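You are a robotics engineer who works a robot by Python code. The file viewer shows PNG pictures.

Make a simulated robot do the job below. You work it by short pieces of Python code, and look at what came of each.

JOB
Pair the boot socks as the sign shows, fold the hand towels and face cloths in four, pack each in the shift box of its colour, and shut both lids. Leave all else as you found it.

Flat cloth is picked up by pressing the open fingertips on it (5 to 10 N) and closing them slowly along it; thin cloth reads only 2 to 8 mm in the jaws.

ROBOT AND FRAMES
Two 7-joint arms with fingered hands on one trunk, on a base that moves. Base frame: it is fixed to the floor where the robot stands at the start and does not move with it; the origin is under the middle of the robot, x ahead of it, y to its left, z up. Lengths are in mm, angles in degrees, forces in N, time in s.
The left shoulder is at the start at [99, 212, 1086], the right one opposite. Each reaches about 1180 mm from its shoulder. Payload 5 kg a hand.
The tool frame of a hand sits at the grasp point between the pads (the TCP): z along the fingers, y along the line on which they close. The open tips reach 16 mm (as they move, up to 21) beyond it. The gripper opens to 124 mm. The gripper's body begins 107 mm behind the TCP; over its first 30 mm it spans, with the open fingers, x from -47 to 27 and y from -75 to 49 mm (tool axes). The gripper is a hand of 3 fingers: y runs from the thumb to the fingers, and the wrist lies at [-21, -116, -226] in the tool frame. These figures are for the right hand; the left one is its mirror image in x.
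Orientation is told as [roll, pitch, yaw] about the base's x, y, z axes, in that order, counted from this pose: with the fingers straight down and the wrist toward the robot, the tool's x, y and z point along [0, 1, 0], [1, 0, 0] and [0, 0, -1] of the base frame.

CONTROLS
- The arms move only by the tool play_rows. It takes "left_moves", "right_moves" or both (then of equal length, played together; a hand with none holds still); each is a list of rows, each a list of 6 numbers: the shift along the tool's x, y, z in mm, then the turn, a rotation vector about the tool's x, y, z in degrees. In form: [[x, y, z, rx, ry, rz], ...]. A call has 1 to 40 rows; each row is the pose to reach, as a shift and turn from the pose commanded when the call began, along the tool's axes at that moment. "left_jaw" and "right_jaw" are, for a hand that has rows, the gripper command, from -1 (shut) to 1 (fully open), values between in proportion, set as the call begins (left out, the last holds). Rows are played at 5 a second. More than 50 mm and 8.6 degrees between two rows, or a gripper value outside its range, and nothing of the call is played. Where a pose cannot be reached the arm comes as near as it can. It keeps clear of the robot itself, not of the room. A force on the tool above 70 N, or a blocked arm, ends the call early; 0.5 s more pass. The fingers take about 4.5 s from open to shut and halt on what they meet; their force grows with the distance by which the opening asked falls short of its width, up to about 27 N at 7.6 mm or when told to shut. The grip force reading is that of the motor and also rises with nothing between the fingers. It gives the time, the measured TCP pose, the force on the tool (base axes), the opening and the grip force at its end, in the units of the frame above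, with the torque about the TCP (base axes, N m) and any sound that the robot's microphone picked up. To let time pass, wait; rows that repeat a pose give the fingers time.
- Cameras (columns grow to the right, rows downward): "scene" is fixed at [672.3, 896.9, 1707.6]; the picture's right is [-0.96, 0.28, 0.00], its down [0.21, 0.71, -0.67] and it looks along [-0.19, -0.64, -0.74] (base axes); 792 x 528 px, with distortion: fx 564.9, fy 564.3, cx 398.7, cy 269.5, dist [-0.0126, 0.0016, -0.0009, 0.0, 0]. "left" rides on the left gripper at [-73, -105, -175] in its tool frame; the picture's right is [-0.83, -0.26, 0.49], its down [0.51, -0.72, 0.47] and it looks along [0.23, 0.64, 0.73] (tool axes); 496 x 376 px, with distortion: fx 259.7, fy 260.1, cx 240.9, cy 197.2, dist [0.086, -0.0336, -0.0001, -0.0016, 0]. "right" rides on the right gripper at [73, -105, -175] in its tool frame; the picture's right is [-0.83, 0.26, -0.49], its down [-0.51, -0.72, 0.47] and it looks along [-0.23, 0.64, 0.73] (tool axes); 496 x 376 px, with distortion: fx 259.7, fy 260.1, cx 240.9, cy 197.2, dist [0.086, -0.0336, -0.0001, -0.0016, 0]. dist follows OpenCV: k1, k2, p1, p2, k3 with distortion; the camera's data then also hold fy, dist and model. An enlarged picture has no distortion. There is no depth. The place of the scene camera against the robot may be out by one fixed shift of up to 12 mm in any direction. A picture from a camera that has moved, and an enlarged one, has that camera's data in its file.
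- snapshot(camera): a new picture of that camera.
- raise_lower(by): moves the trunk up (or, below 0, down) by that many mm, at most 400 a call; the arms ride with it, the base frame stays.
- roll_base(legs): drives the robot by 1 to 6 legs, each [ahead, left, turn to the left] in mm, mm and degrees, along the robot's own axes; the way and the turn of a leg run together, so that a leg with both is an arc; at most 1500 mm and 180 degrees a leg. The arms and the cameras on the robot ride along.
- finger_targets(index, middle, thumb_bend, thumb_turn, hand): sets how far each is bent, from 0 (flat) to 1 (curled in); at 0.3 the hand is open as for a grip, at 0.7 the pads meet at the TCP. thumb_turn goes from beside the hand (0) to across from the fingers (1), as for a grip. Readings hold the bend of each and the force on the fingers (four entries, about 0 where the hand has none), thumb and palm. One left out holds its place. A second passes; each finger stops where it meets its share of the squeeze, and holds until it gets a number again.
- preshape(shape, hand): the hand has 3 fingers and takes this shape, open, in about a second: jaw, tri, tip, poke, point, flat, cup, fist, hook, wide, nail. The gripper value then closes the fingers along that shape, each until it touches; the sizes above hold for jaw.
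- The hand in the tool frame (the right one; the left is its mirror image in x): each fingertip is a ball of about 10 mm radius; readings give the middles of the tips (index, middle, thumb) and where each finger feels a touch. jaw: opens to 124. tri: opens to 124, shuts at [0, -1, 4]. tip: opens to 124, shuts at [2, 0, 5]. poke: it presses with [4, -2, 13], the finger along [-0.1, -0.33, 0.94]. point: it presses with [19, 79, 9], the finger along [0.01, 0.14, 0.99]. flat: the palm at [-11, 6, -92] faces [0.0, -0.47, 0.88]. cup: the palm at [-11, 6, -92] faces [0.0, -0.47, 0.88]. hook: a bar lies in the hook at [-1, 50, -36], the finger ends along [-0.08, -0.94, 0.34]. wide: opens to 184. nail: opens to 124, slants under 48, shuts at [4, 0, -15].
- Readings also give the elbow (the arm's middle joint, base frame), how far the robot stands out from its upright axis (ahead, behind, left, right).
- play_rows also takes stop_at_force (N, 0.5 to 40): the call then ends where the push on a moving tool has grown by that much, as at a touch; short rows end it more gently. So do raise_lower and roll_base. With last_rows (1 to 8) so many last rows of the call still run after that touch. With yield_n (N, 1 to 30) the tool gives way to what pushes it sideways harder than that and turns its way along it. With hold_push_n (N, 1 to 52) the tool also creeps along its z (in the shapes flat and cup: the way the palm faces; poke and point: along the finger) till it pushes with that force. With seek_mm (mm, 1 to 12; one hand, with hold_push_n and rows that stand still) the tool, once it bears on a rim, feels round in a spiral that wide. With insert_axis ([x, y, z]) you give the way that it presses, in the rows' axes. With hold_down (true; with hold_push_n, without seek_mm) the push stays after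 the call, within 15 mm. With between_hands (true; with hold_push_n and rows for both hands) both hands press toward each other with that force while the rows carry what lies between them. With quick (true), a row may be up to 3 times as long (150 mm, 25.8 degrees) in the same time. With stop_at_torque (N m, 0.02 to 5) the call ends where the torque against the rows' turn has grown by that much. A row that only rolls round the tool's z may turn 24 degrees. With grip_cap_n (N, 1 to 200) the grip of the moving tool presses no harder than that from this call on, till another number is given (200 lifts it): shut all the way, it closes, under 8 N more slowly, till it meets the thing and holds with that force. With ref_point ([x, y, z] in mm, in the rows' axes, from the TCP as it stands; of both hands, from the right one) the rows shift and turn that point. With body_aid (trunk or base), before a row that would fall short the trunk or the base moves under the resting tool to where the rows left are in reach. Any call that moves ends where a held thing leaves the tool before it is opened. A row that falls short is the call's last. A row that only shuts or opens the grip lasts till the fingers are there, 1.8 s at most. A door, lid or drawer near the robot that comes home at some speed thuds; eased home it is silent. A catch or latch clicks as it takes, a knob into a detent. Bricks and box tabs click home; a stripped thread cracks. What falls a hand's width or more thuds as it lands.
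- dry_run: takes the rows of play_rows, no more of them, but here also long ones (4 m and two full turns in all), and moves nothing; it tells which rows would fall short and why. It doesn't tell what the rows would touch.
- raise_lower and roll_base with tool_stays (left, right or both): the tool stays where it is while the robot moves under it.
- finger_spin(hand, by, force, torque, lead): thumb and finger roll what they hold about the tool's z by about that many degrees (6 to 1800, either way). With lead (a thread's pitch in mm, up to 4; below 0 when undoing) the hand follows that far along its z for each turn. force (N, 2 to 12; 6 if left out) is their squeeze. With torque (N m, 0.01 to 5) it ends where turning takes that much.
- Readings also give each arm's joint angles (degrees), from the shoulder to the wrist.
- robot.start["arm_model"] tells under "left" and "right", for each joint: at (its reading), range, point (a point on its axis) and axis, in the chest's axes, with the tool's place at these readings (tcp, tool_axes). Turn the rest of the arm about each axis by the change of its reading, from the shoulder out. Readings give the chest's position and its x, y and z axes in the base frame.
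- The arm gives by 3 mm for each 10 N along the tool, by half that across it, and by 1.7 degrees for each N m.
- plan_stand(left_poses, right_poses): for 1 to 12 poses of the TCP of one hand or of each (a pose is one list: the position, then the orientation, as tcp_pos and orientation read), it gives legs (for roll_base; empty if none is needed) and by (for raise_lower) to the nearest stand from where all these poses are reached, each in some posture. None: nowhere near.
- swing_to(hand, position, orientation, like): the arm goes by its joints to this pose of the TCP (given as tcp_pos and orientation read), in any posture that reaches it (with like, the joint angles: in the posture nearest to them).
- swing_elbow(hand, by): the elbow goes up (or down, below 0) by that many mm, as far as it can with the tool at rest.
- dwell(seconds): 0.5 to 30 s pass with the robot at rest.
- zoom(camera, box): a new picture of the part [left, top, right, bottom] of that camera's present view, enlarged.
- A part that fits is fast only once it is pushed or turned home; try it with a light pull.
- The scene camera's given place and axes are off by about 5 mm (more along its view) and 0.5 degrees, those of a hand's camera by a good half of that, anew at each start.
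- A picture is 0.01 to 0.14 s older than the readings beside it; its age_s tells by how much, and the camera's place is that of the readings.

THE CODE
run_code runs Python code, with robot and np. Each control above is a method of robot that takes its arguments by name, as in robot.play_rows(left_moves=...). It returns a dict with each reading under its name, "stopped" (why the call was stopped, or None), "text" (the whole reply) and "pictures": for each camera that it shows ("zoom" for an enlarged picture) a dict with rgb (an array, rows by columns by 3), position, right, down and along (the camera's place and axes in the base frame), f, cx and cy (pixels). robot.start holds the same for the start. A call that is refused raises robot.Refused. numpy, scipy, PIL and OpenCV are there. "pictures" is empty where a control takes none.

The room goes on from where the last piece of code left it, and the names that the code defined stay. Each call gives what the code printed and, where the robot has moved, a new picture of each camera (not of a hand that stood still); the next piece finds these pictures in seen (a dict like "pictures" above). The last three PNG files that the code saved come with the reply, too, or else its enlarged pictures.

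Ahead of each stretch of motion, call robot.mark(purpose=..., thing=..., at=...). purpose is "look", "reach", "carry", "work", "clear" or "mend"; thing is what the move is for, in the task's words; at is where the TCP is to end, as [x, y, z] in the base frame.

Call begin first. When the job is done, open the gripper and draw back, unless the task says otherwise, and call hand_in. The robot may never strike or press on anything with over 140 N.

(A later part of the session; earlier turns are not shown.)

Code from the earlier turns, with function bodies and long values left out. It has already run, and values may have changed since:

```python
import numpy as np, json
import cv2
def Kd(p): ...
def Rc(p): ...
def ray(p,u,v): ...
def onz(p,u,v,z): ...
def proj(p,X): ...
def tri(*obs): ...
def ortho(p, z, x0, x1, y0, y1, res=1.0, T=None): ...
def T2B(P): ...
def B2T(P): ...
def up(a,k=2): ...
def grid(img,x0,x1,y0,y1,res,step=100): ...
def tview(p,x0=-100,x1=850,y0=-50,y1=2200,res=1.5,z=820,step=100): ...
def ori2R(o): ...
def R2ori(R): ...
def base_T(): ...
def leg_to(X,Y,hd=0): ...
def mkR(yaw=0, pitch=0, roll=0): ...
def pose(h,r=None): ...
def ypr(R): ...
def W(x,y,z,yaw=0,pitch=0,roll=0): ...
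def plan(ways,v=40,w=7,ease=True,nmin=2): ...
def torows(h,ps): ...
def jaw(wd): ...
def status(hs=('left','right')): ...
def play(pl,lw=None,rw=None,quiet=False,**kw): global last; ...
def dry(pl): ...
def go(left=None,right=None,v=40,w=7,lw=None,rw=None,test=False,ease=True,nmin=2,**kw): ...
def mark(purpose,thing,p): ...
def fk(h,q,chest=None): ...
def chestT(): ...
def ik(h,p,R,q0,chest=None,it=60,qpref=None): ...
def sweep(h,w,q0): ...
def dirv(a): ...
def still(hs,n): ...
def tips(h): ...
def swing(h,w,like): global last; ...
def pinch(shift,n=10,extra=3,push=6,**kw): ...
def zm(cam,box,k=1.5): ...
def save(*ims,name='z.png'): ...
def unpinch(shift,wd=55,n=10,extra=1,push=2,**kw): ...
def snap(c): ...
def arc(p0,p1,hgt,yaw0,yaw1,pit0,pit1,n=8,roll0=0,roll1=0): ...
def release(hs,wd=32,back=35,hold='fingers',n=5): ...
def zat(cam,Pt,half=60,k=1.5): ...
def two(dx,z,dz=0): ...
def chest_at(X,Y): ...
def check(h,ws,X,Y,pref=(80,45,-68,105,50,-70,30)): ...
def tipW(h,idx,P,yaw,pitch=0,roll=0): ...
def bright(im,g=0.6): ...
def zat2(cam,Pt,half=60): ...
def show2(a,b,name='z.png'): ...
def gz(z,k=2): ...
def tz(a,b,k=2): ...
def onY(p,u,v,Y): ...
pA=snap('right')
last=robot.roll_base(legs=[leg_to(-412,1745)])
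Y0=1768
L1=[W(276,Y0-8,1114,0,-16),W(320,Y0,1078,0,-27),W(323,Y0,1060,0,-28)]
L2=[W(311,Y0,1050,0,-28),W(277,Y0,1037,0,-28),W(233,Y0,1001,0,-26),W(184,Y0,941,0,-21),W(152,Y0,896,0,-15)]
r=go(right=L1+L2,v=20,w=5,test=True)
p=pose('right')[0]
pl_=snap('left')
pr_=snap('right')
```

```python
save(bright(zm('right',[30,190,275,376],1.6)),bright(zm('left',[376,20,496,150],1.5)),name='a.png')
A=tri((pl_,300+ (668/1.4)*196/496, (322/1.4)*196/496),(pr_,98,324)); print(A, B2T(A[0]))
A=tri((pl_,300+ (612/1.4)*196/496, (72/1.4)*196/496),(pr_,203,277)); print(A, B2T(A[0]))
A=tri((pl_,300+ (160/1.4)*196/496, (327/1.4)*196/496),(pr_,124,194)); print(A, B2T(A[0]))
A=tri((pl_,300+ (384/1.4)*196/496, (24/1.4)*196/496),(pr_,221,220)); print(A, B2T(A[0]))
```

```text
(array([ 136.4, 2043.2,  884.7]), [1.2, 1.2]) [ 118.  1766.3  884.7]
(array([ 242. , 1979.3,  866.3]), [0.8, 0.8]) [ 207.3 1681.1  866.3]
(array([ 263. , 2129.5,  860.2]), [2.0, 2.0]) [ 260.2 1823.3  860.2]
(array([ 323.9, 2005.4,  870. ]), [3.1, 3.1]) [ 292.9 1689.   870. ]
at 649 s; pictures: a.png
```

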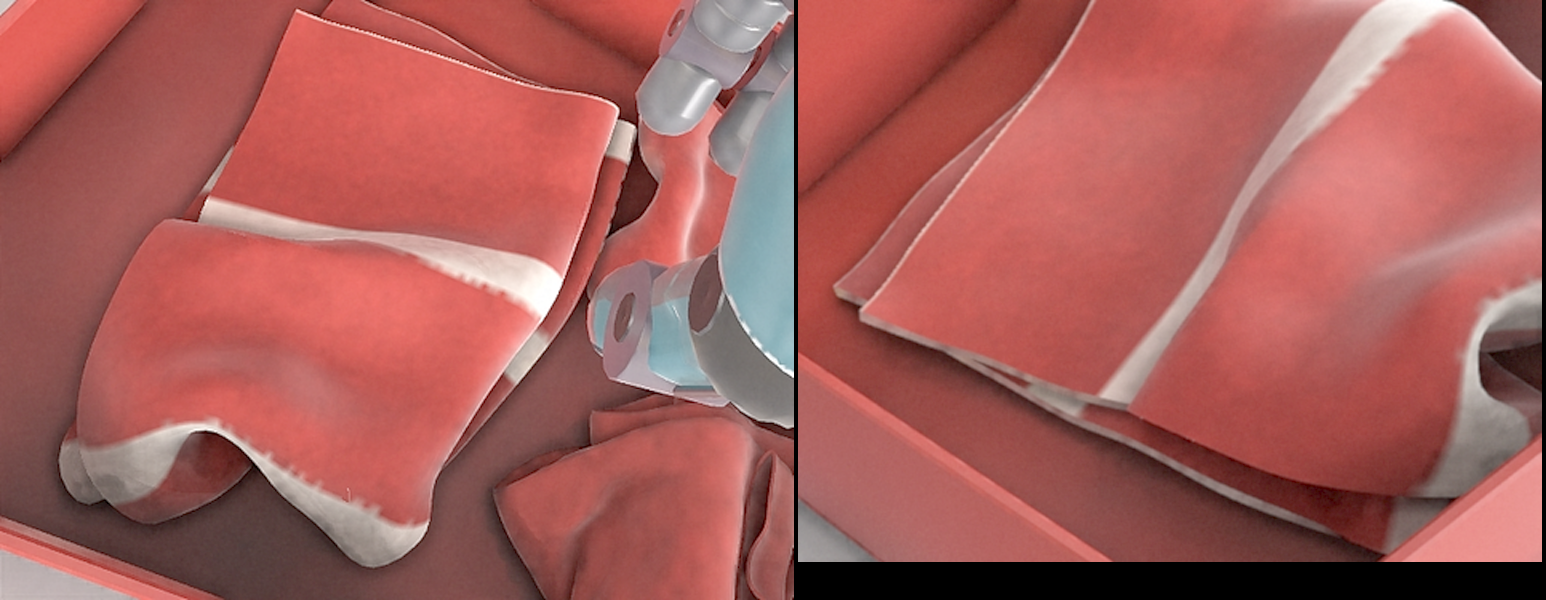

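```python
R_=[W(165,1755,930,0,9),W(156,1766,880,0,12)]
R2=[W(150,1767,860,0,12),W(135,1767,851,0,13),W(116,1767,849,0,14)]
R3=[W(118,1765,880,0,14),W(150,1700,975,0,8),W(200,1560,1020,0,0)]
r=go(right=R_+R2+R3,v=20,w=5,test=True); print(r['text'][:100])
if 'every row' in r['text']:
    mark('work','red hand towel',R2[-1][0])
    go(right=R_,v=20,w=5,rw=0,quiet=True)
    go(right=R2,v=8,w=5,stop_at_force=6)
    a=bright(zm('left',[376,20,496,150],1.3))
    mark('clear','red hand towel',R3[-1][0])
    p=pose('right')[0]; R3[0]=W(p[0]+2,1766,885,0,13)
    go(right=R3,v=28,w=5,rw=45)
    pl_=snap('left'); pr_=snap('right')
    save(a,bright(zm('left',[376,20,496,150],1.3)),name='a.png')
    save(bright(zm('right',[0,130,300,376],1.6)),bright(tview(pr_,60,380,1480,1900,0.6,z=834,step=50)),name='b.png')
```

```text
dry 28 rows: every row is in reach
right fingertips at the last pose, as now bent (base frame): [[286.0, 1874.0, 1015.0], [292.0, 1850.0, 1015.0], [233.0, 1853.0, 1016.0]]
every row is in reach
right fingertips at the last pose, as now bent (base frame): [[286.0, 1874.0, 
t 653.6 stopped: stopped in row 6 (right hand): the force on the tool changed by as much as was asked; the commanded pose now lies on the row's line, as far along as the tool got
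 right: p[ 146.1 1767.5  858.3] ypr[-0.3 12.6 -0.2] F[1.  0.4 3.1] w 0.0 g 26.9 ff [0.1, 0.1, 0.0, 0.0, 0.0, 0.0] elb[   9.7 1309.6 1098. ] q[ 80  33 -84 119  39 -91  84]
  > right joints allow a turn about the tool's z of: [90.0, -250.0]
  > stopped in row 6 (right hand): the force on the tool changed by as much as was asked; the commanded pose now lies on the row's line, as far along as the tool got
t 656.8 stopped: None
 right: p[ 199.  1559.3 1019.2] ypr[0.1 0.  0. ] F[-0.2 -0.1 -0.1] w 43.6 g 0.0 ff [0.0, 0.0, 0.0, 0.0, 0.1, 0.1] elb[-105.2 1138.5 1213.3] q[ 87  61 -73 131  45 -82  70]
  > right joints allow a turn about the tool's z of: [90.0, -240.0]
at 657 s; pictures: scene, right, a.png, b.png
```

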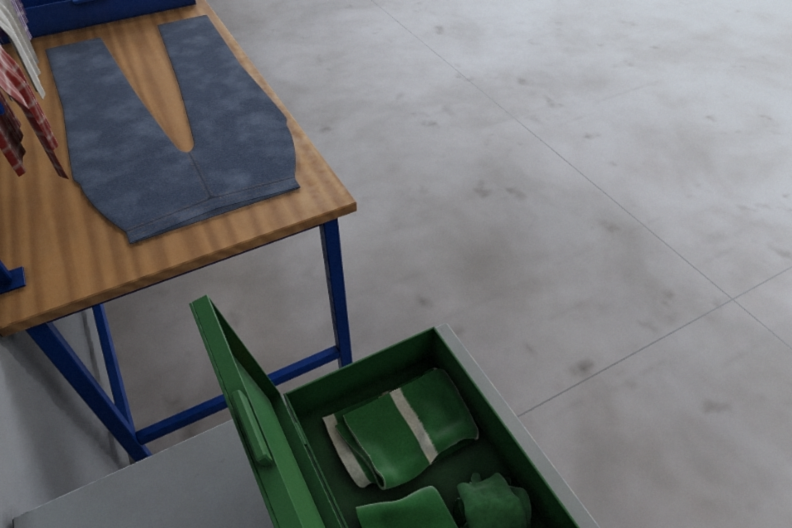

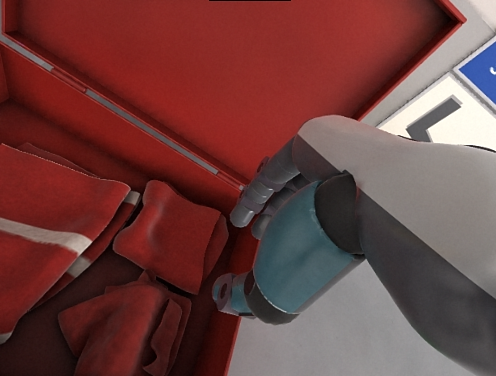

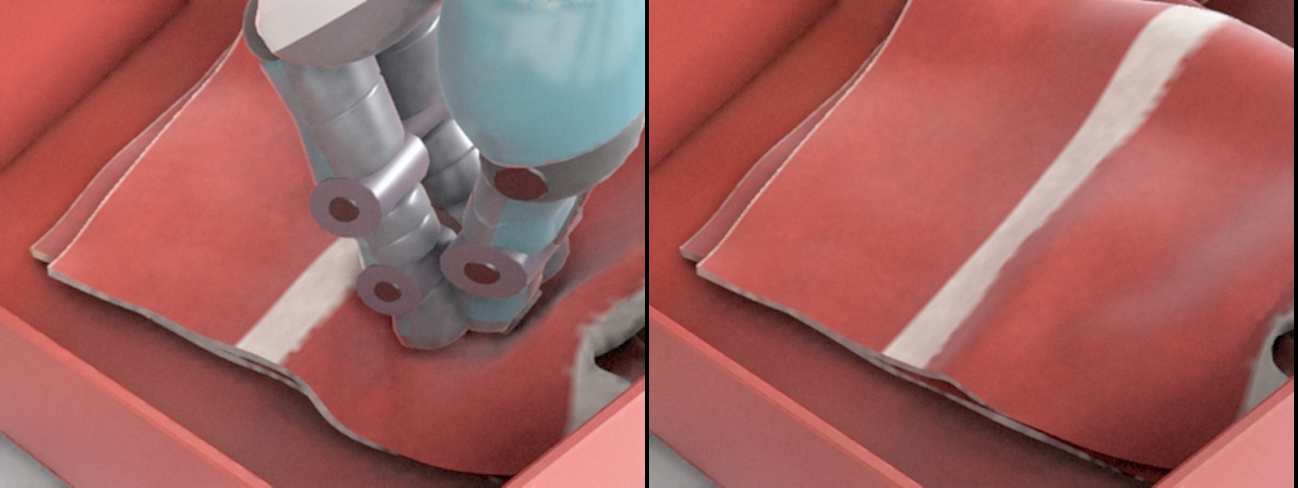

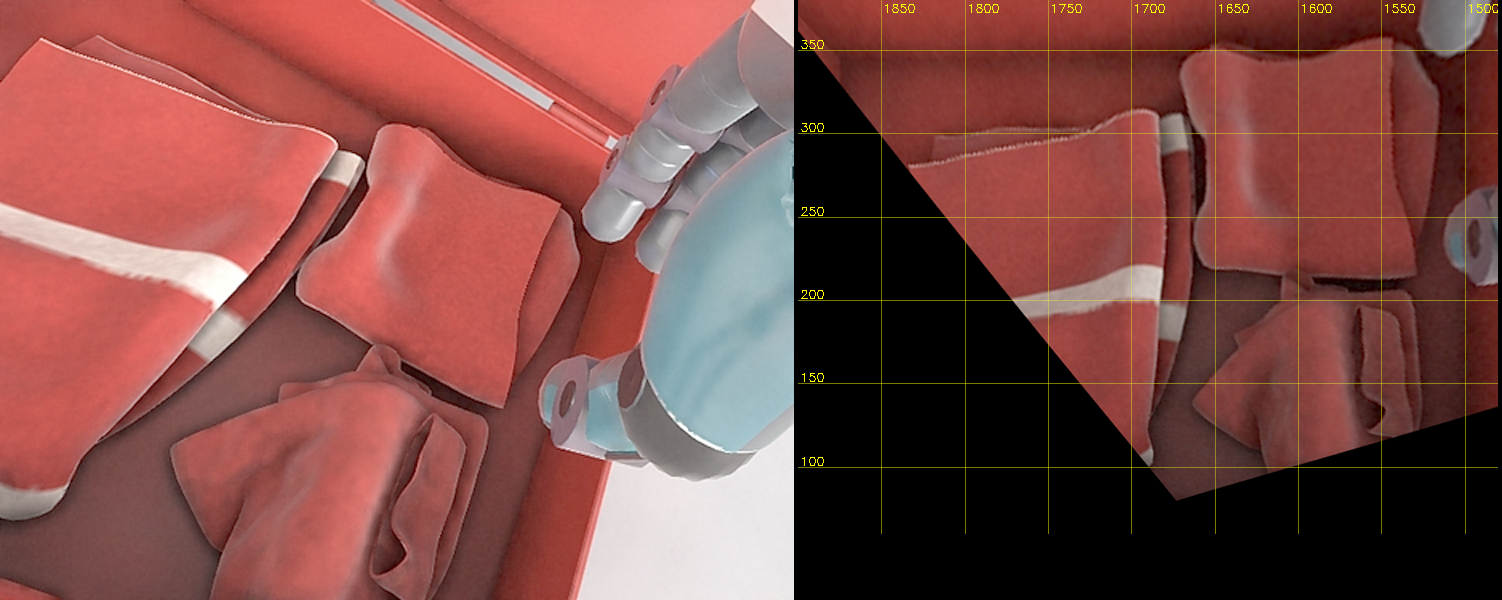

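```python
save(bright(zm('left',[416,55,496,140],1.7)),bright(zm('right',[95,165,245,300],1.6)),name='a.png')
pr2=pr_
# face cloth ridge height from two right-camera views
save(bright(cv2.resize(pA['rgb'][60:140,130:230],None,fx=7,fy=7,interpolation=cv2.INTER_CUBIC)),bright(zm('left',[380,0,496,88],1.4)),name='b.png')
```

```text
at 657 s; pictures: a.png, b.png
```

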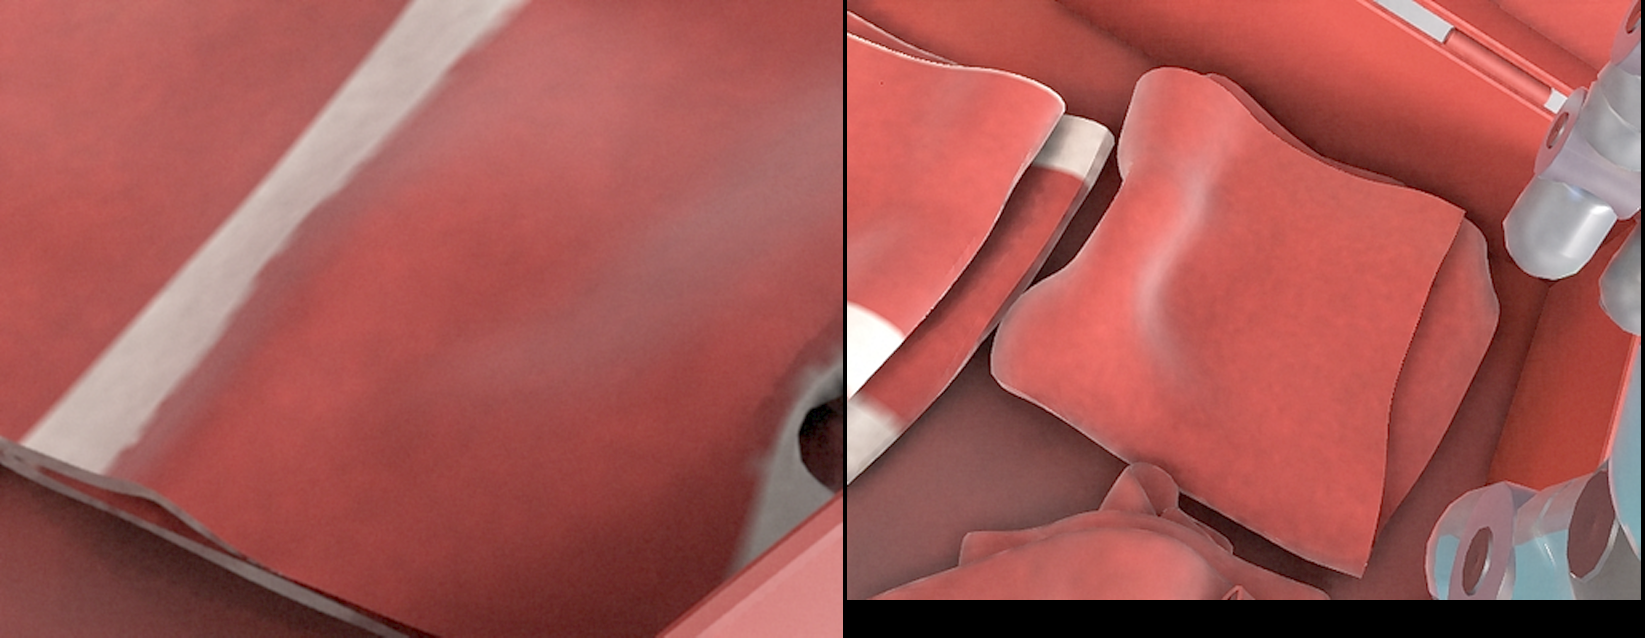

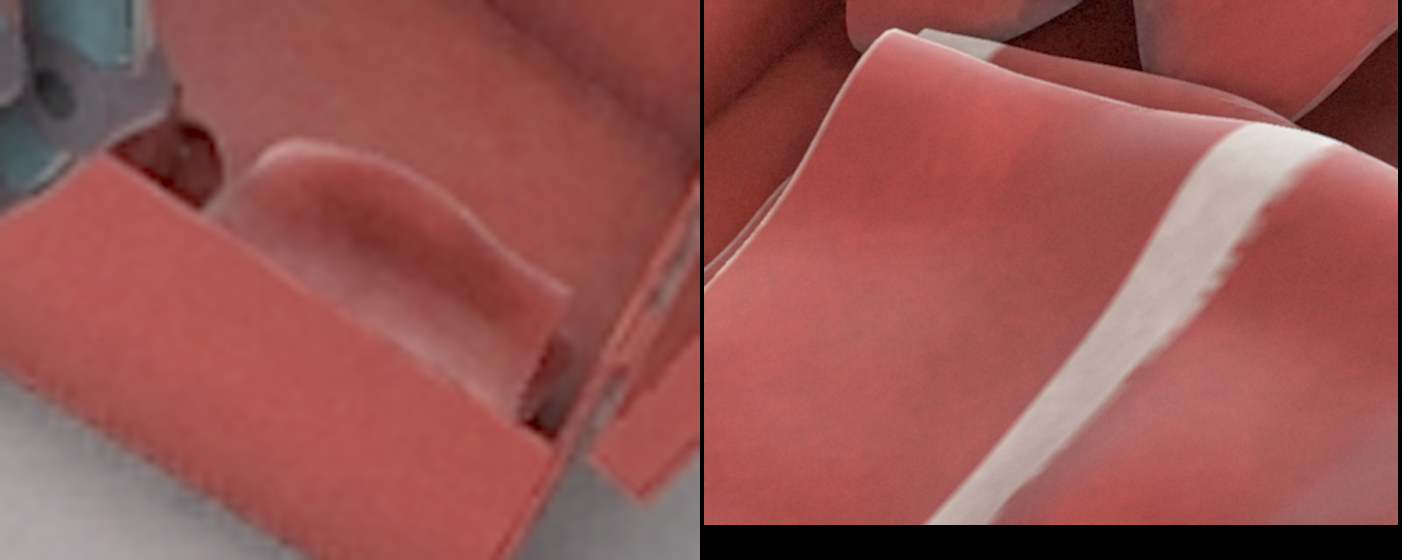

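```python
save(bright(zm('scene',[170,280,350,400],1.0)),bright(zm('scene',[180,370,360,490],1.0)),name='a.png')
save(bright(zm('right',[396,0,496,76],1.4)),bright(zm('right',[20,40,260,222],1.4)),name='b.png')
```

```text
at 657 s; pictures: a.png, b.png
```

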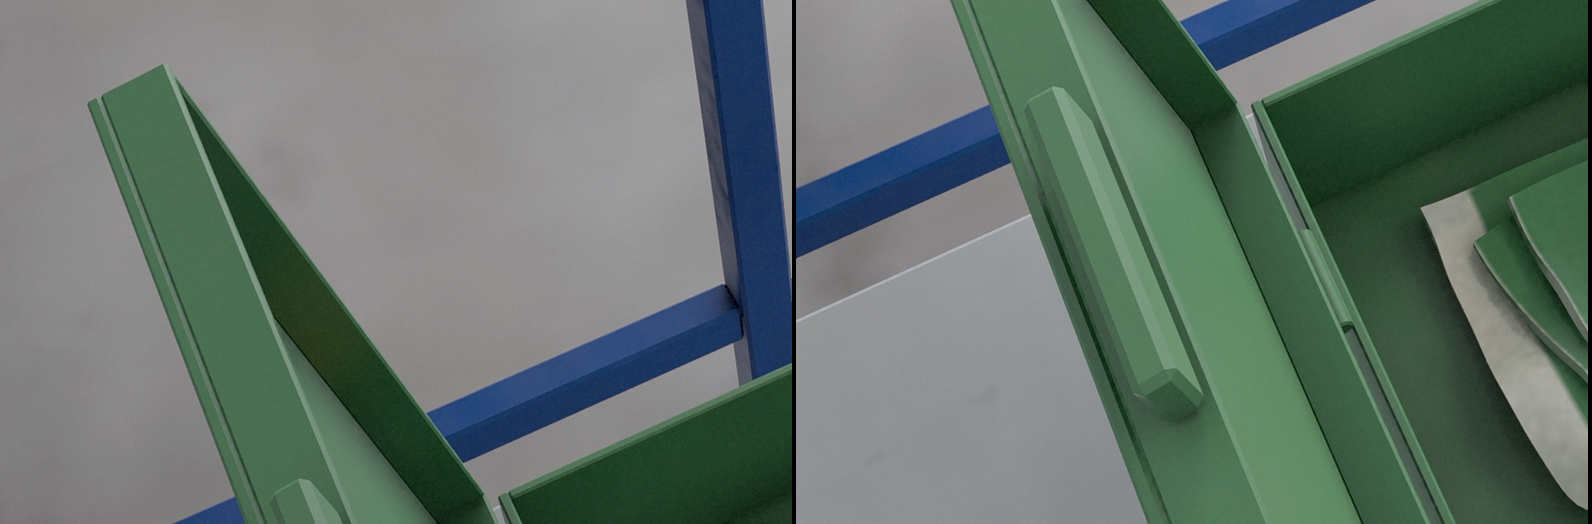

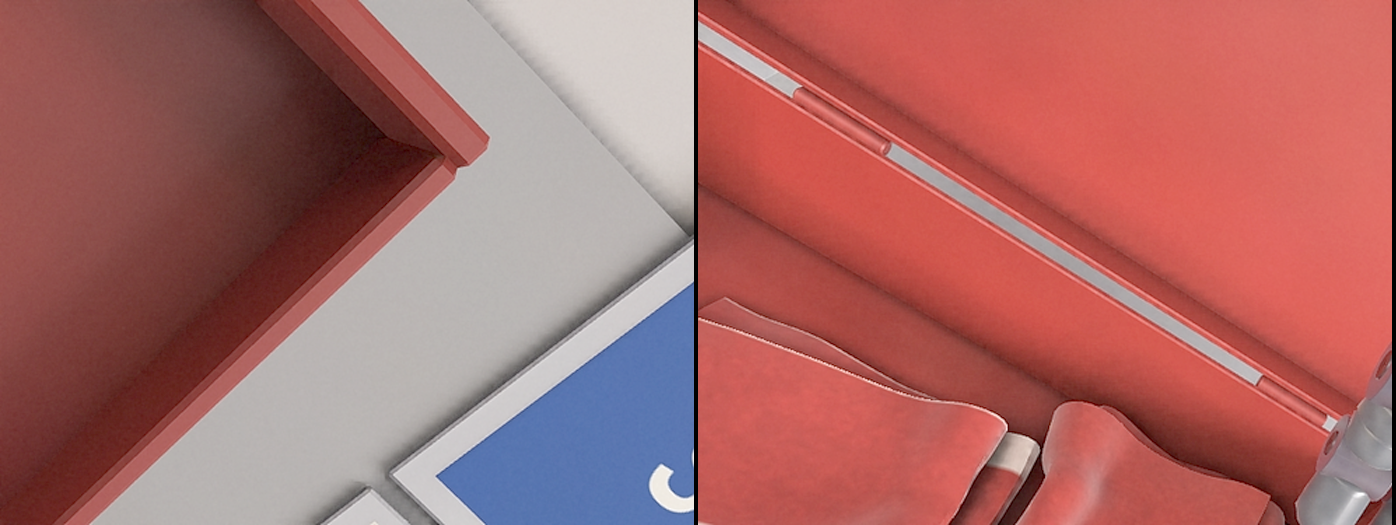

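```python
ps=snap('scene')
g={}
for nm,(u,v) in dict(topin=(207.5,294.8),topout=(190.2,303),hingein=(279.8,392.5),boxback=(283.6,393),boxfront=(437.5,325.5)).items():
    g[nm]=onY(ps,u,v,53); print(nm,g[nm].round(1))
d=g['topin']-g['hingein']; print('len',np.linalg.norm(d),'lean',np.degrees(np.arctan2(d[0],d[2])))
for hl in (38,42,46):
    print(hl,[onY(ps,180+u/4.4,370+v/4.4,Y).round(0) for u,v,Y in [(262,87,243-hl),(229,100,243-hl),(377,370,243+hl),(345,385,243+hl),(408,403,243+hl),(378,418,243+hl)]])
# red lid from the right camera
pr_=snap('right')
print('red rim back right',B2T(onz(pr_,243,190,917)).round(0))
for Y in (1495,1500):
    print(Y,[onY(pr_,396+u/1.4/4.96,v/1.4/4.96,Y).round(0) for u,v in [(457-0,168),(488,138)]])
print('from pA',[onY(pA,60+u/2.48,v/2.48,1495).round(0) for u,v in [(378,300),(397,319),(677,45),(650,18),(331,368),(367,300),(48,96),(37,193)]])
```

```text
topin [ 390.2   53.  1193. ]
topout [ 411.5   53.  1190.3]
hingein [344.3  53.  926.5]
boxback [339.   53.  920.5]
boxfront [ 57.   53.  915.1]
len 270.43925457259775 lean 9.777296962665993
38 [array([ 397.,  205., 1211.]), array([ 404.,  205., 1211.]), array([ 396.,  281., 1211.]), array([ 403.,  281., 1211.]), array([ 393.,  281., 1190.]), array([ 400.,  281., 1190.])]
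42 [array([ 397.,  201., 1204.]), array([ 404.,  201., 1205.]), array([ 396.,  285., 1219.]), array([ 403.,  285., 1219.]), array([ 393.,  285., 1199.]), array([ 400.,  285., 1199.])]
46 [array([ 397.,  197., 1198.]), array([ 404.,  197., 1199.]), array([ 396.,  289., 1227.]), array([ 403.,  289., 1227.]), array([ 393.,  289., 1207.]), array([ 400.,  289., 1207.])]
red rim back right [ 353. 1545.  917.]
1495 [array([ 406., 1495., 1187.]), array([ 406., 1495., 1191.])]
1500 [array([ 394., 1500., 1188.]), array([ 395., 1500., 1191.])]
from pA [array([ 346., 1495.,  917.]), array([ 369., 1495.,  911.]), array([ 421., 1495., 1183.]), array([ 399., 1495., 1184.]), array([ 341., 1495.,  821.]), array([ 339., 1495.,  910.]), array([  70., 1495.,  906.]), array([  68., 1495.,  817.])]
at 657 s; pictures: none, as the robot has not moved
```

```python
def lidP(H,th,u,n):
    a=np.radians(th); U=np.array([-np.cos(a),0,np.sin(a)]); N=np.array([np.sin(a),0,np.cos(a)])
    return np.array(H,float)+u*U+n*N
def lidW(h,H,th,u,n,dl,yaw=0,wd=28):
    R=mkR(yaw,th-90+dl,0); t=np.array([0,-(wd/2+10),4.0])
    return (lidP(H,th,u,n)-R@t,R)
Hr=[354,1688,920]
pre=[W(240,1600,1150,0,0),W(330,1672,1262,0,6),lidW('right',Hr,100,345,-15,0)]
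arcs=[lidW('right',Hr,100,290,-15,0)]+[lidW('right',Hr,th,289,-7,30*(1-th/100)) for th in (85,70,55,40,25,10,0)]
for w_ in pre+arcs: print(w_[0].round(0),ypr(w_[1]))
r=go(right=pre+arcs,v=45,w=8,test=True); print(r['text'][:400])
```

```text
[ 240. 1600. 1150.] [0. 0. 0.]
[ 330. 1672. 1262.] [0. 6. 0.]
[ 423. 1688. 1262.] [ 0. 10.  0.]
[ 414. 1688. 1208.] [ 0. 10.  0.]
[ 346. 1688. 1211.] [ 0.  -0.5  0. ]
[ 271. 1688. 1198.] [  0. -11.   0.]
[ 203. 1688. 1165.] [  0.  -21.5   0. ]
[ 146. 1688. 1117.] [  0. -32.   0.]
[ 104. 1688. 1055.] [  0.  -42.5   0. ]
[  79. 1688.  985.] [  0. -53.   0.]
[  74. 1688.  936.] [  0. -60.   0.]
dry 23 rows: right hand would fall short: row 17, 18, 19, 20, 21, 22, 23 (row 17: joint 4 at its end (1 is at the shoulder); short by 10.0 mm and 1.0 degrees; another posture of the arm reaches the last pose; with body_aid the robot looks for a place from which the rows are in reach)
right fingertips at the last pose, as now bent (base frame): [[128.0, 1972.0, 960.0], [133.0, 1948.0, 960.0], [97.0, 1956.0, 905.0]]
right hand would fall short: row 17, 18, 19, 20, 21, 22, 23 (row 17: joint 4 at its end (1 is at the shoulder); short by 10.0 mm and 1.0 degrees; another posture of the arm reaches the last pose; with body_aid the robot looks for a place from which the rows are in reach)
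right fingertips at the last pose, as now bent (base frame): [[128.0, 1972.0, 960.0], [133.0, 1948.0, 960.0], [97.0, 1956.0, 905
at 657 s; pictures: scene
```

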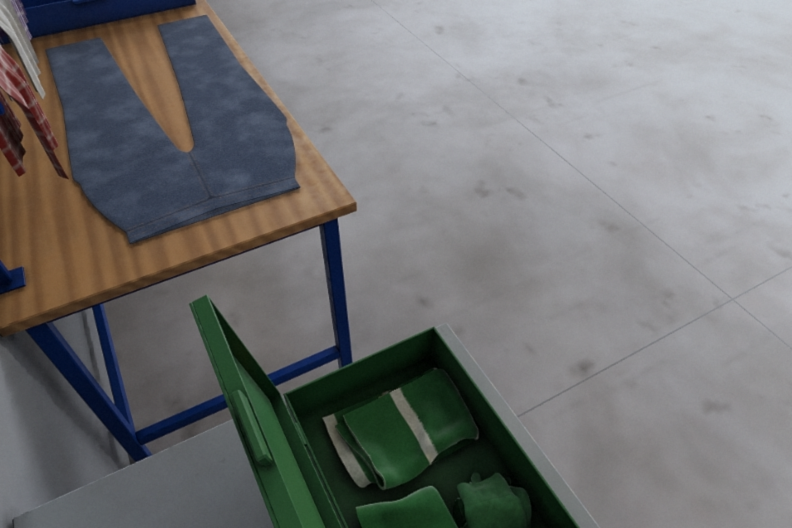

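```python
for dx,dy in [(90,0),(120,0),(150,0),(120,-60),(150,-60)]:
    ws=[(w_[0]+[dx,dy,0],w_[1]) for w_ in pre+arcs+[lidW('right',Hr,-1,325,-7,30)]]
    r=go(right=ws,v=45,w=8,test=True); print(dx,dy,r['text'][:170].split('\n')[0])
```

```text
dry 25 rows: every row is in reach
right fingertips at the last pose, as now bent (base frame): [[180.0, 1983.0, 955.0], [185.0, 1960.0, 955.0], [150.0, 1967.0, 899.0]]
90 0 every row is in reach
dry 26 rows: every row is in reach
right fingertips at the last pose, as now bent (base frame): [[210.0, 1989.0, 955.0], [215.0, 1966.0, 955.0], [179.0, 1974.0, 899.0]]
120 0 every row is in reach
dry 26 rows: every row is in reach
right fingertips at the last pose, as now bent (base frame): [[239.0, 1996.0, 955.0], [244.0, 1972.0, 955.0], [209.0, 1980.0, 900.0]]
150 0 every row is in reach
dry 26 rows: every row is in reach
right fingertips at the last pose, as now bent (base frame): [[223.0, 1931.0, 955.0], [228.0, 1907.0, 955.0], [192.0, 1915.0, 899.0]]
120 -60 every row is in reach
dry 26 rows: every row is in reach
right fingertips at the last pose, as now bent (base frame): [[252.0, 1937.0, 955.0], [257.0, 1914.0, 955.0], [221.0, 1921.0, 899.0]]
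150 -60 every row is in reach
at 657 s; pictures: scene
```

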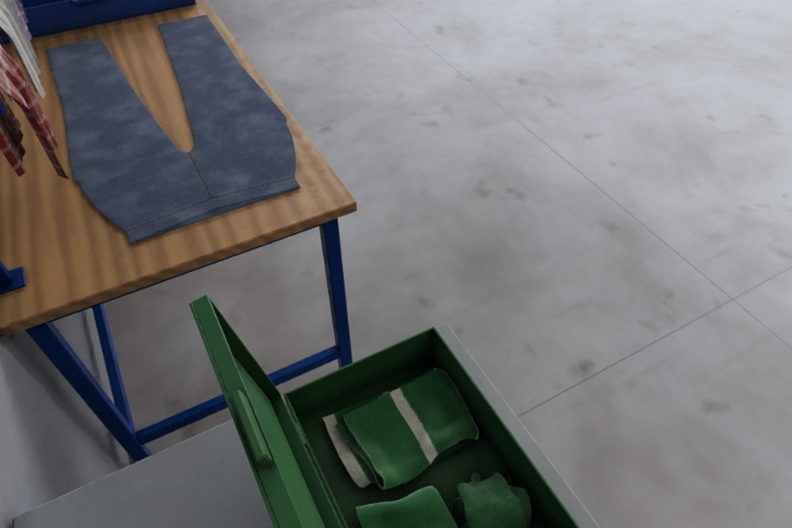

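```python
pv0=snap('right')
mark('reach','red lid',[414,1688,1208])
last=robot.roll_base(legs=[leg_to(-535,1745,0.5)]); print(last['stopped'],base_T())
pv1=snap('right')
go(right=[W(200,1610,1150,0,2),W(320,1660,1250,0,6)],v=42,w=8,rw=30)
pv2=snap('right')
save(bright(cv2.resize(pv1['rgb'],None,fx=1.5,fy=1.5,interpolation=cv2.INTER_CUBIC)),bright(zat('right',[410,1688,1200],120,1.5)),name='a.png')
```

```text
None (array([-534.1, 1742.4]), 0.3500000000000014)
t 661.0 stopped: None
 right: p[ 320.2 1660.5 1250.2] ypr[-0.1  6.3  0. ] F[0.1 0.1 0.5] w 30.4 g 0.1 ff [0.0, 0.1, 0.1, 0.0, 0.0, 0.0] elb[ -44.6 1333.  1320.8] q[110  29 -68  83  63 -93  48]
  > right joints allow a turn about the tool's z of: [110.0, -120.0]
at 661 s; pictures: scene, right, left, a.png
```

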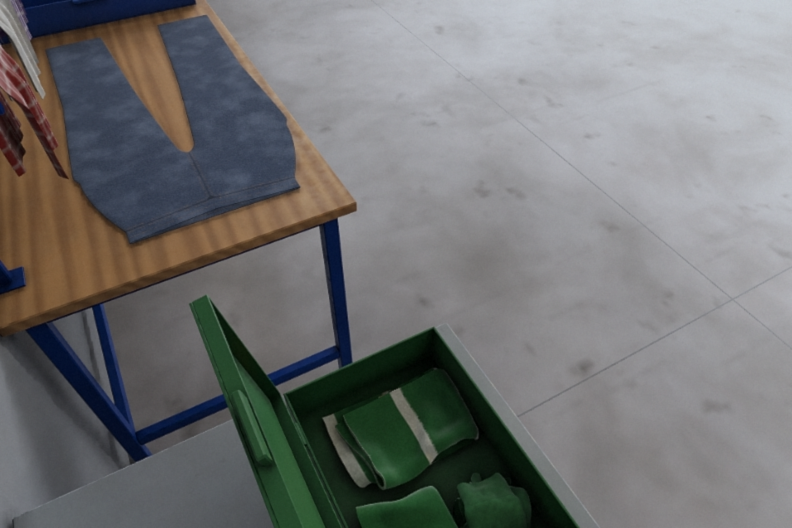

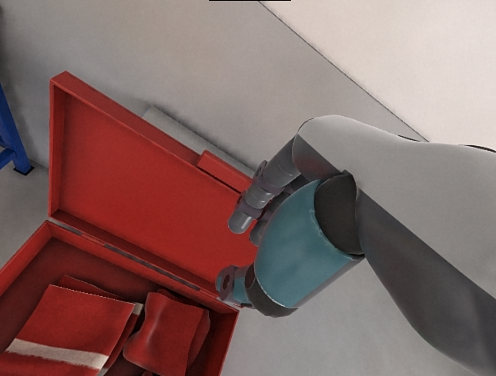

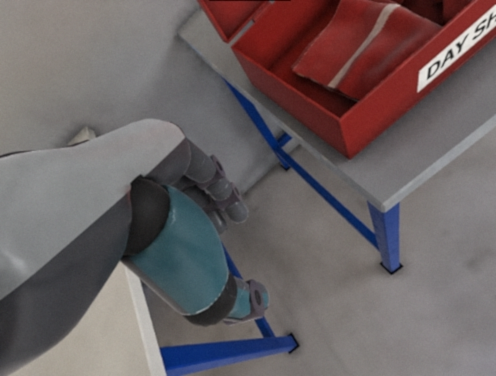

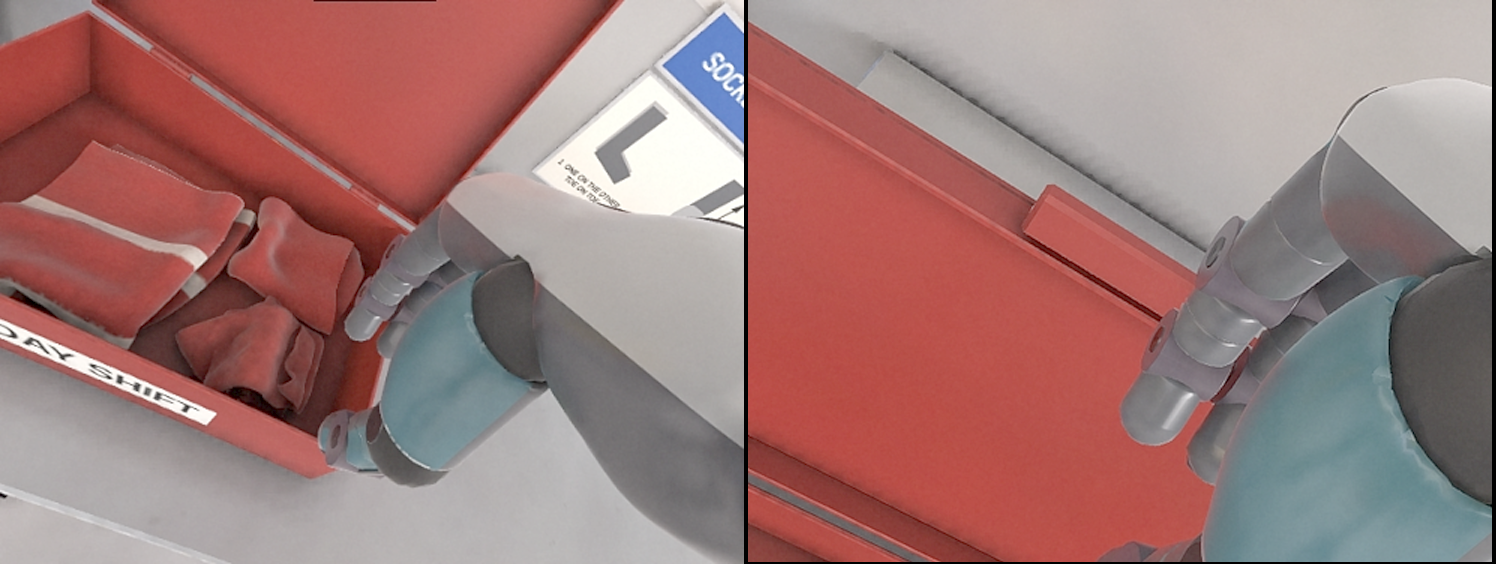

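```python
X,e=tri((pv1,57,7),(pv2,48,221)); print('box back-left',B2T(X).round(0),e)
X,e=tri((pv1,271,153),(pv2,238,311),); print('box back-right?',B2T(X).round(0),e)
for Y in (1874,1880):
    print(Y,'top in',onY(pv2,50.5,80.5,Y).round(0),'top out',onY(pv2,66,71,Y).round(0),'hinge',onY(pv2,48,218,Y).round(0))
u0,v0=proj(pv2,T2B([410,1688,1200]))[0]; hh=120*376/496; print(u0,v0)
def zp(x,y): return (u0-120+(x-748)/744*240, v0-hh+y/564*2*hh)
for Y in (1720,1727):
    print(Y,'tab top',onY(pv2,*zp(1049,186),Y).round(0),'tab base front',onY(pv2,*zp(1023,232),Y).round(0))
Hr=[354,1688,920]
im=pv2['rgb'].copy(); k=3; im=cv2.resize(bright(im),None,fx=k,fy=k,interpolation=cv2.INTER_CUBIC)
for Y,u,n in [(1878,0,0),(1878,277,0),(1878,277,22),(1727,297,9),(1727,277,3),(1688,277,0)]:
    q=proj(pv2,T2B(lidP([354,Y,920],100,u,n)))[0]; cv2.circle(im,(int(q[0]*k+1),int(q[1]*k+1)),3,(0,255,0),-1)
save(im[150:800,100:900],name='a.png')
```

```text
box back-left [ 353. 1880.  911.] [4.0, 4.0]
box back-right? [ 353. 1503.  914.] [6.4, 6.4]
1874 top in [ 400. 1874. 1202.] top out [ 420. 1874. 1199.] hinge [ 354. 1874.  933.]
1880 top in [ 407. 1880. 1191.] top out [ 428. 1880. 1189.] hinge [ 359. 1880.  911.]
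226.79014974753127 180.6717127250727
1720 tab top [ 625. 1720.  963.] tab base front [ 566. 1720.  978.]
1727 tab top [ 439. 1727. 1189.] tab base front [ 408. 1727. 1197.]
at 661 s; pictures: a.png
```

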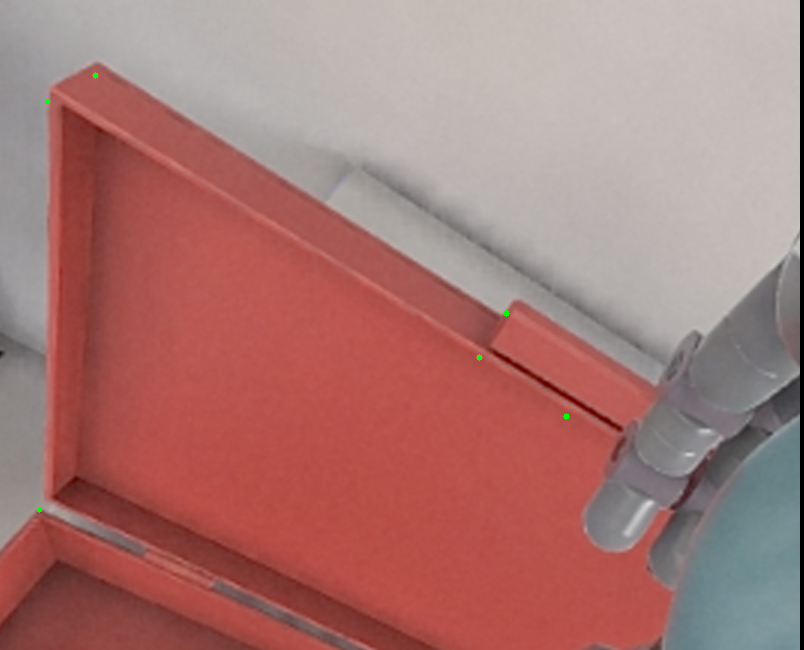

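```python
Hr=[357,1688,921]
go(right=[W(385,1680,1262,0,9),lidW('right',Hr,100,330,-16,0,wd=30)],v=26,w=6)
pv3=snap('right')
im=cv2.resize(bright(pv3['rgb']),None,fx=3,fy=3,interpolation=cv2.INTER_CUBIC)
for Y,u,n in [(1878,0,0),(1878,278,0),(1878,278,22),(1727,298,9),(1727,278,3),(1750,278,0),(1750,278,22)]:
    q=proj(pv3,T2B(lidP([Hr[0],Y,Hr[2]],100,u,n)))[0]; cv2.circle(im,(int(q[0]*3+1),int(q[1]*3+1)),3,(0,255,0),-1)
save(im[250:1100,0:950],name='a.png')
```

```text
t 662.6 stopped: None
 right: p[ 423.4 1687.8 1249.1] ypr[0.1 9.7 0. ] F[-0.3  0.7  0.2] w 30.4 g 0.0 ff [0.0, 0.0, 0.0, 0.0, 0.2, 0.0] elb[  -9.5 1445.9 1349. ] q[114  15 -69  52  63 -87  34]
  > right joints allow a turn about the tool's z of: [60.0, -60.0]
at 663 s; pictures: scene, right, a.png
```

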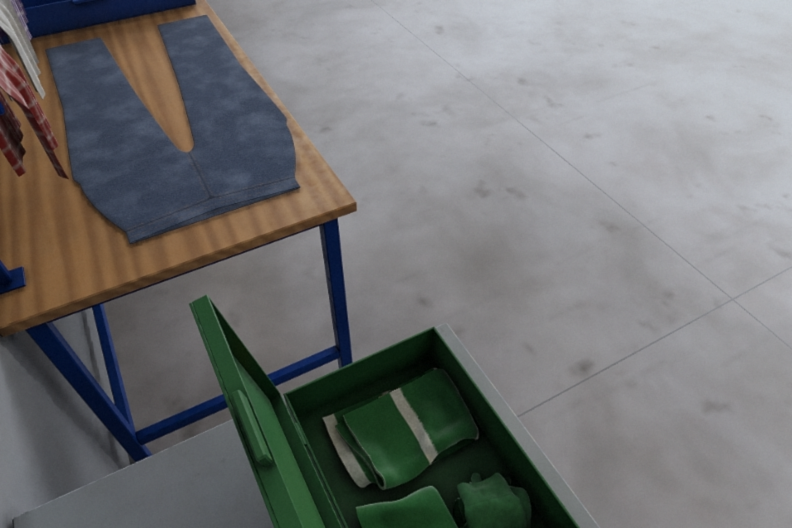

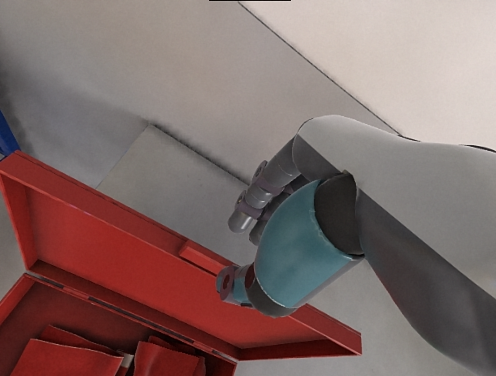

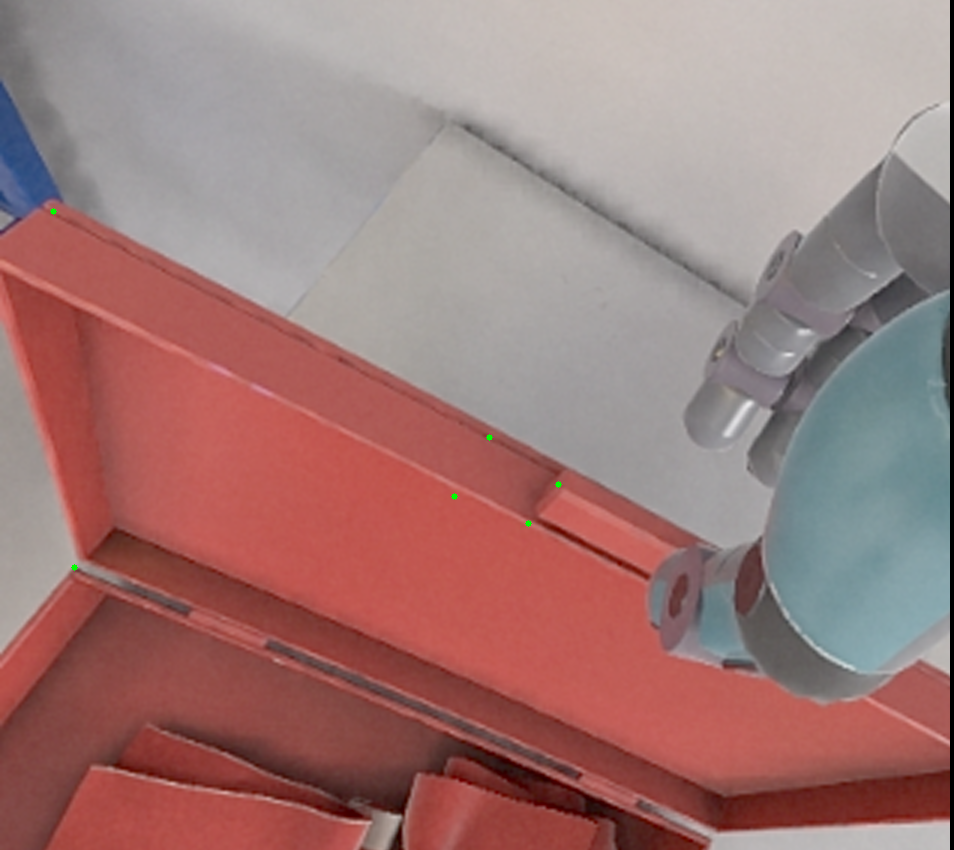

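```python
def dl(th): return 30*(1-th/100)
A=[lidW('right',Hr,100,305,-14,0,wd=30),lidW('right',Hr,100,289,-14,0,wd=30)]
go(right=A,v=12,w=4,quiet=True); print(last['stopped'],last['right_wrist_force'])
mark('work','red lid',lidW('right',Hr,0,290,-5,30)[0])
B=[lidW('right',Hr,th,289,-5,dl(th),wd=30) for th in (96,91,86,80,74)]
go(right=B,v=12,w=4)
pv4=snap('right')
def ov(p,th,H,Yl=190,sgn=1):
    im=cv2.resize(bright(p['rgb']),None,fx=3,fy=3,interpolation=cv2.INTER_CUBIC)
    for dY,u,n in [(Yl,0,0),(Yl,278,3),(Yl,278,23),(39,298,12),(39,278,6),(62,278,3),(62,278,23)]:
        q=proj(p,T2B(lidP([H[0],H[1]+sgn*dY,H[2]],th,u,n)))[0]; cv2.circle(im,(int(q[0]*3+1),int(q[1]*3+1)),3,(0,255,0),-1)
    return im
save(ov(pv4,74,Hr)[250:1100,0:950],name='a.png')
```

```text
None [0.0, -0.1, 0.0]
t 666.7 stopped: None
 right: p[ 296.4 1688.9 1206.2] ypr[-0.1 -8.3 -0.3] F[-0.3  0.7  2.9] w 30.4 g 0.1 ff [2.7, 0.1, 0.0, 0.1, 0.0, 0.0] elb[ -61.  1300.7 1283.2] q[105  34 -70  99  48 -86  60]
  > right_touch: [[14.5, 25.2, 15.5], -, -]
  > right joints allow a turn about the tool's z of: [130.0, -210.0]
at 667 s; pictures: scene, right, a.png
```

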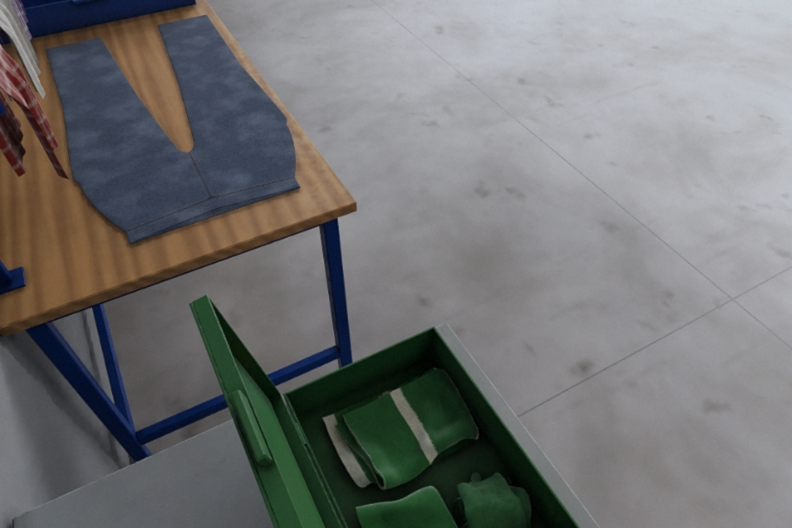

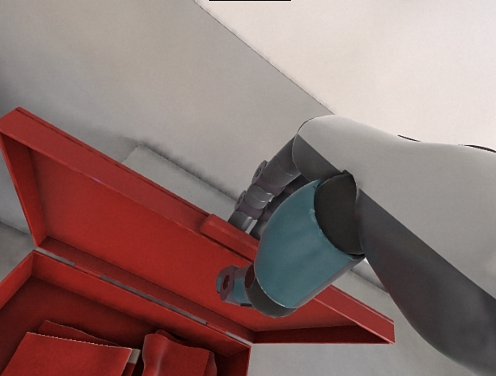

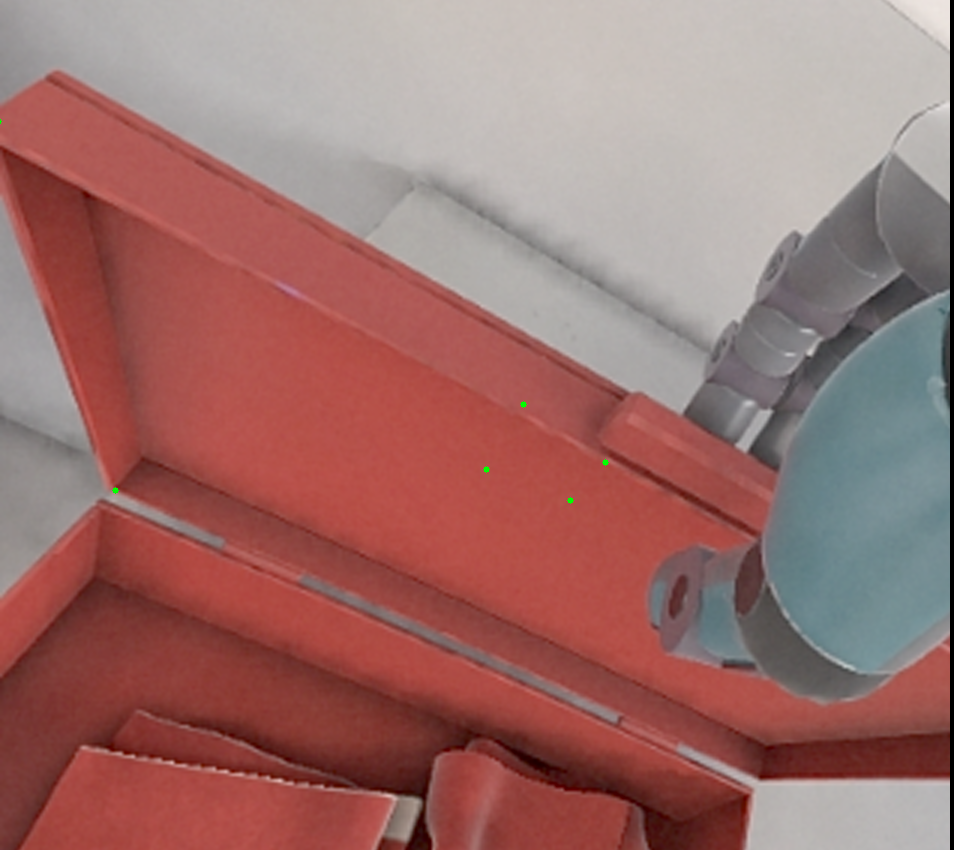

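```python
pl_=snap('left')
print(last['text'].split('right_wrist_force')[1][:200])
save(cv2.resize(pl_['rgb'][0:200,180:496],None,fx=3,fy=3,interpolation=cv2.INTER_CUBIC),name='a.png')
print([B2T(onz(pl_,u,v,z)).round(1) for u,v,z in [(349,158,820),(340,117,915),(231,45,915)]])
```

```text
: [-0.4, 0.6, 2.9]
right_torque: [-0.02, -0.04, -0.06]
right_width: 30.4
right_grasp_force: 0.1
right_shape: jaw
right_bend: [0.61, 0.6, 0.6, 1.0]
right_finger forces: [2.7, 0.1, 0.0, 0.1, 0.0, 0.0]
r
[array([  80.2, 1871.9,  820. ]), array([  76.9, 1871.9,  915. ]), array([ 345.6, 1873. ,  915. ])]
at 667 s; pictures: a.png
```

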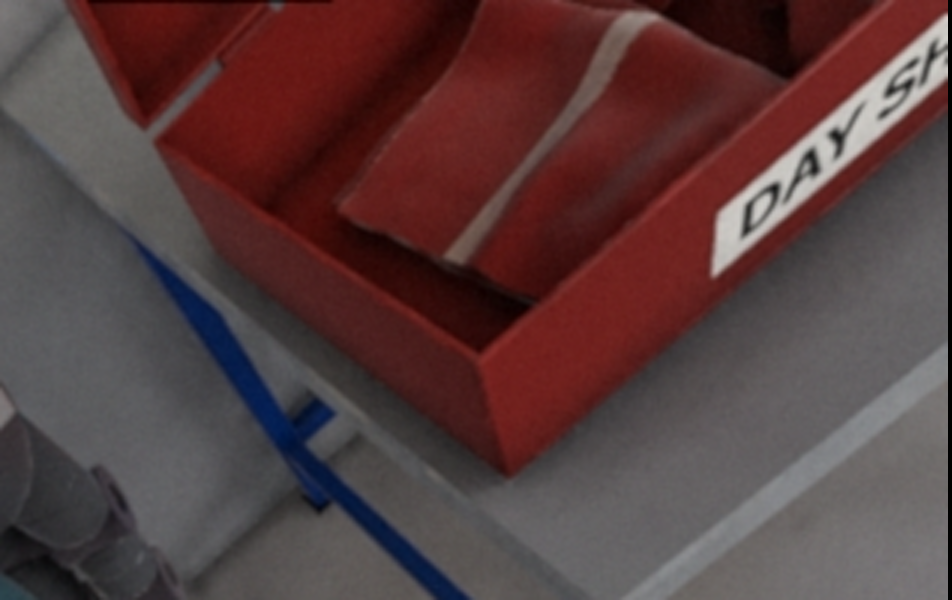

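```python
Hr=[356,1688,916]
B=[lidW('right',Hr,76,295,-5,8,wd=30),lidW('right',Hr,76.5,290,-5,15,wd=30)]+[lidW('right',Hr,th,289,-5,d_,wd=30) for th,d_ in ((70,17),(60,19),(50,21),(40,23),(30,25))]
go(right=B,v=14,w=4)
pv5=snap('right'); pl_=snap('left')
save(ov(pv5,31,Hr)[250:1100,0:950],name='a.png')
```

```text
t 671.4 stopped: None
 right: p[ 114.6 1688.7 1078.9] ypr[ -0.1 -35.4   0.2] F[-13.7  -1.5   8.9] w 31.0 g 0.0 ff [16.6, 0.0, 0.0, 0.0, 0.0, 0.0] elb[-136.2 1224.2 1177.2] q[ 89  45 -85 136   0 -92  87]
  > right_touch: [[14.3, 25.0, 15.8], -, -]
  > right joints allow a turn about the tool's z of: [30.0, -310.0]
at 672 s; pictures: scene, right, a.png
```

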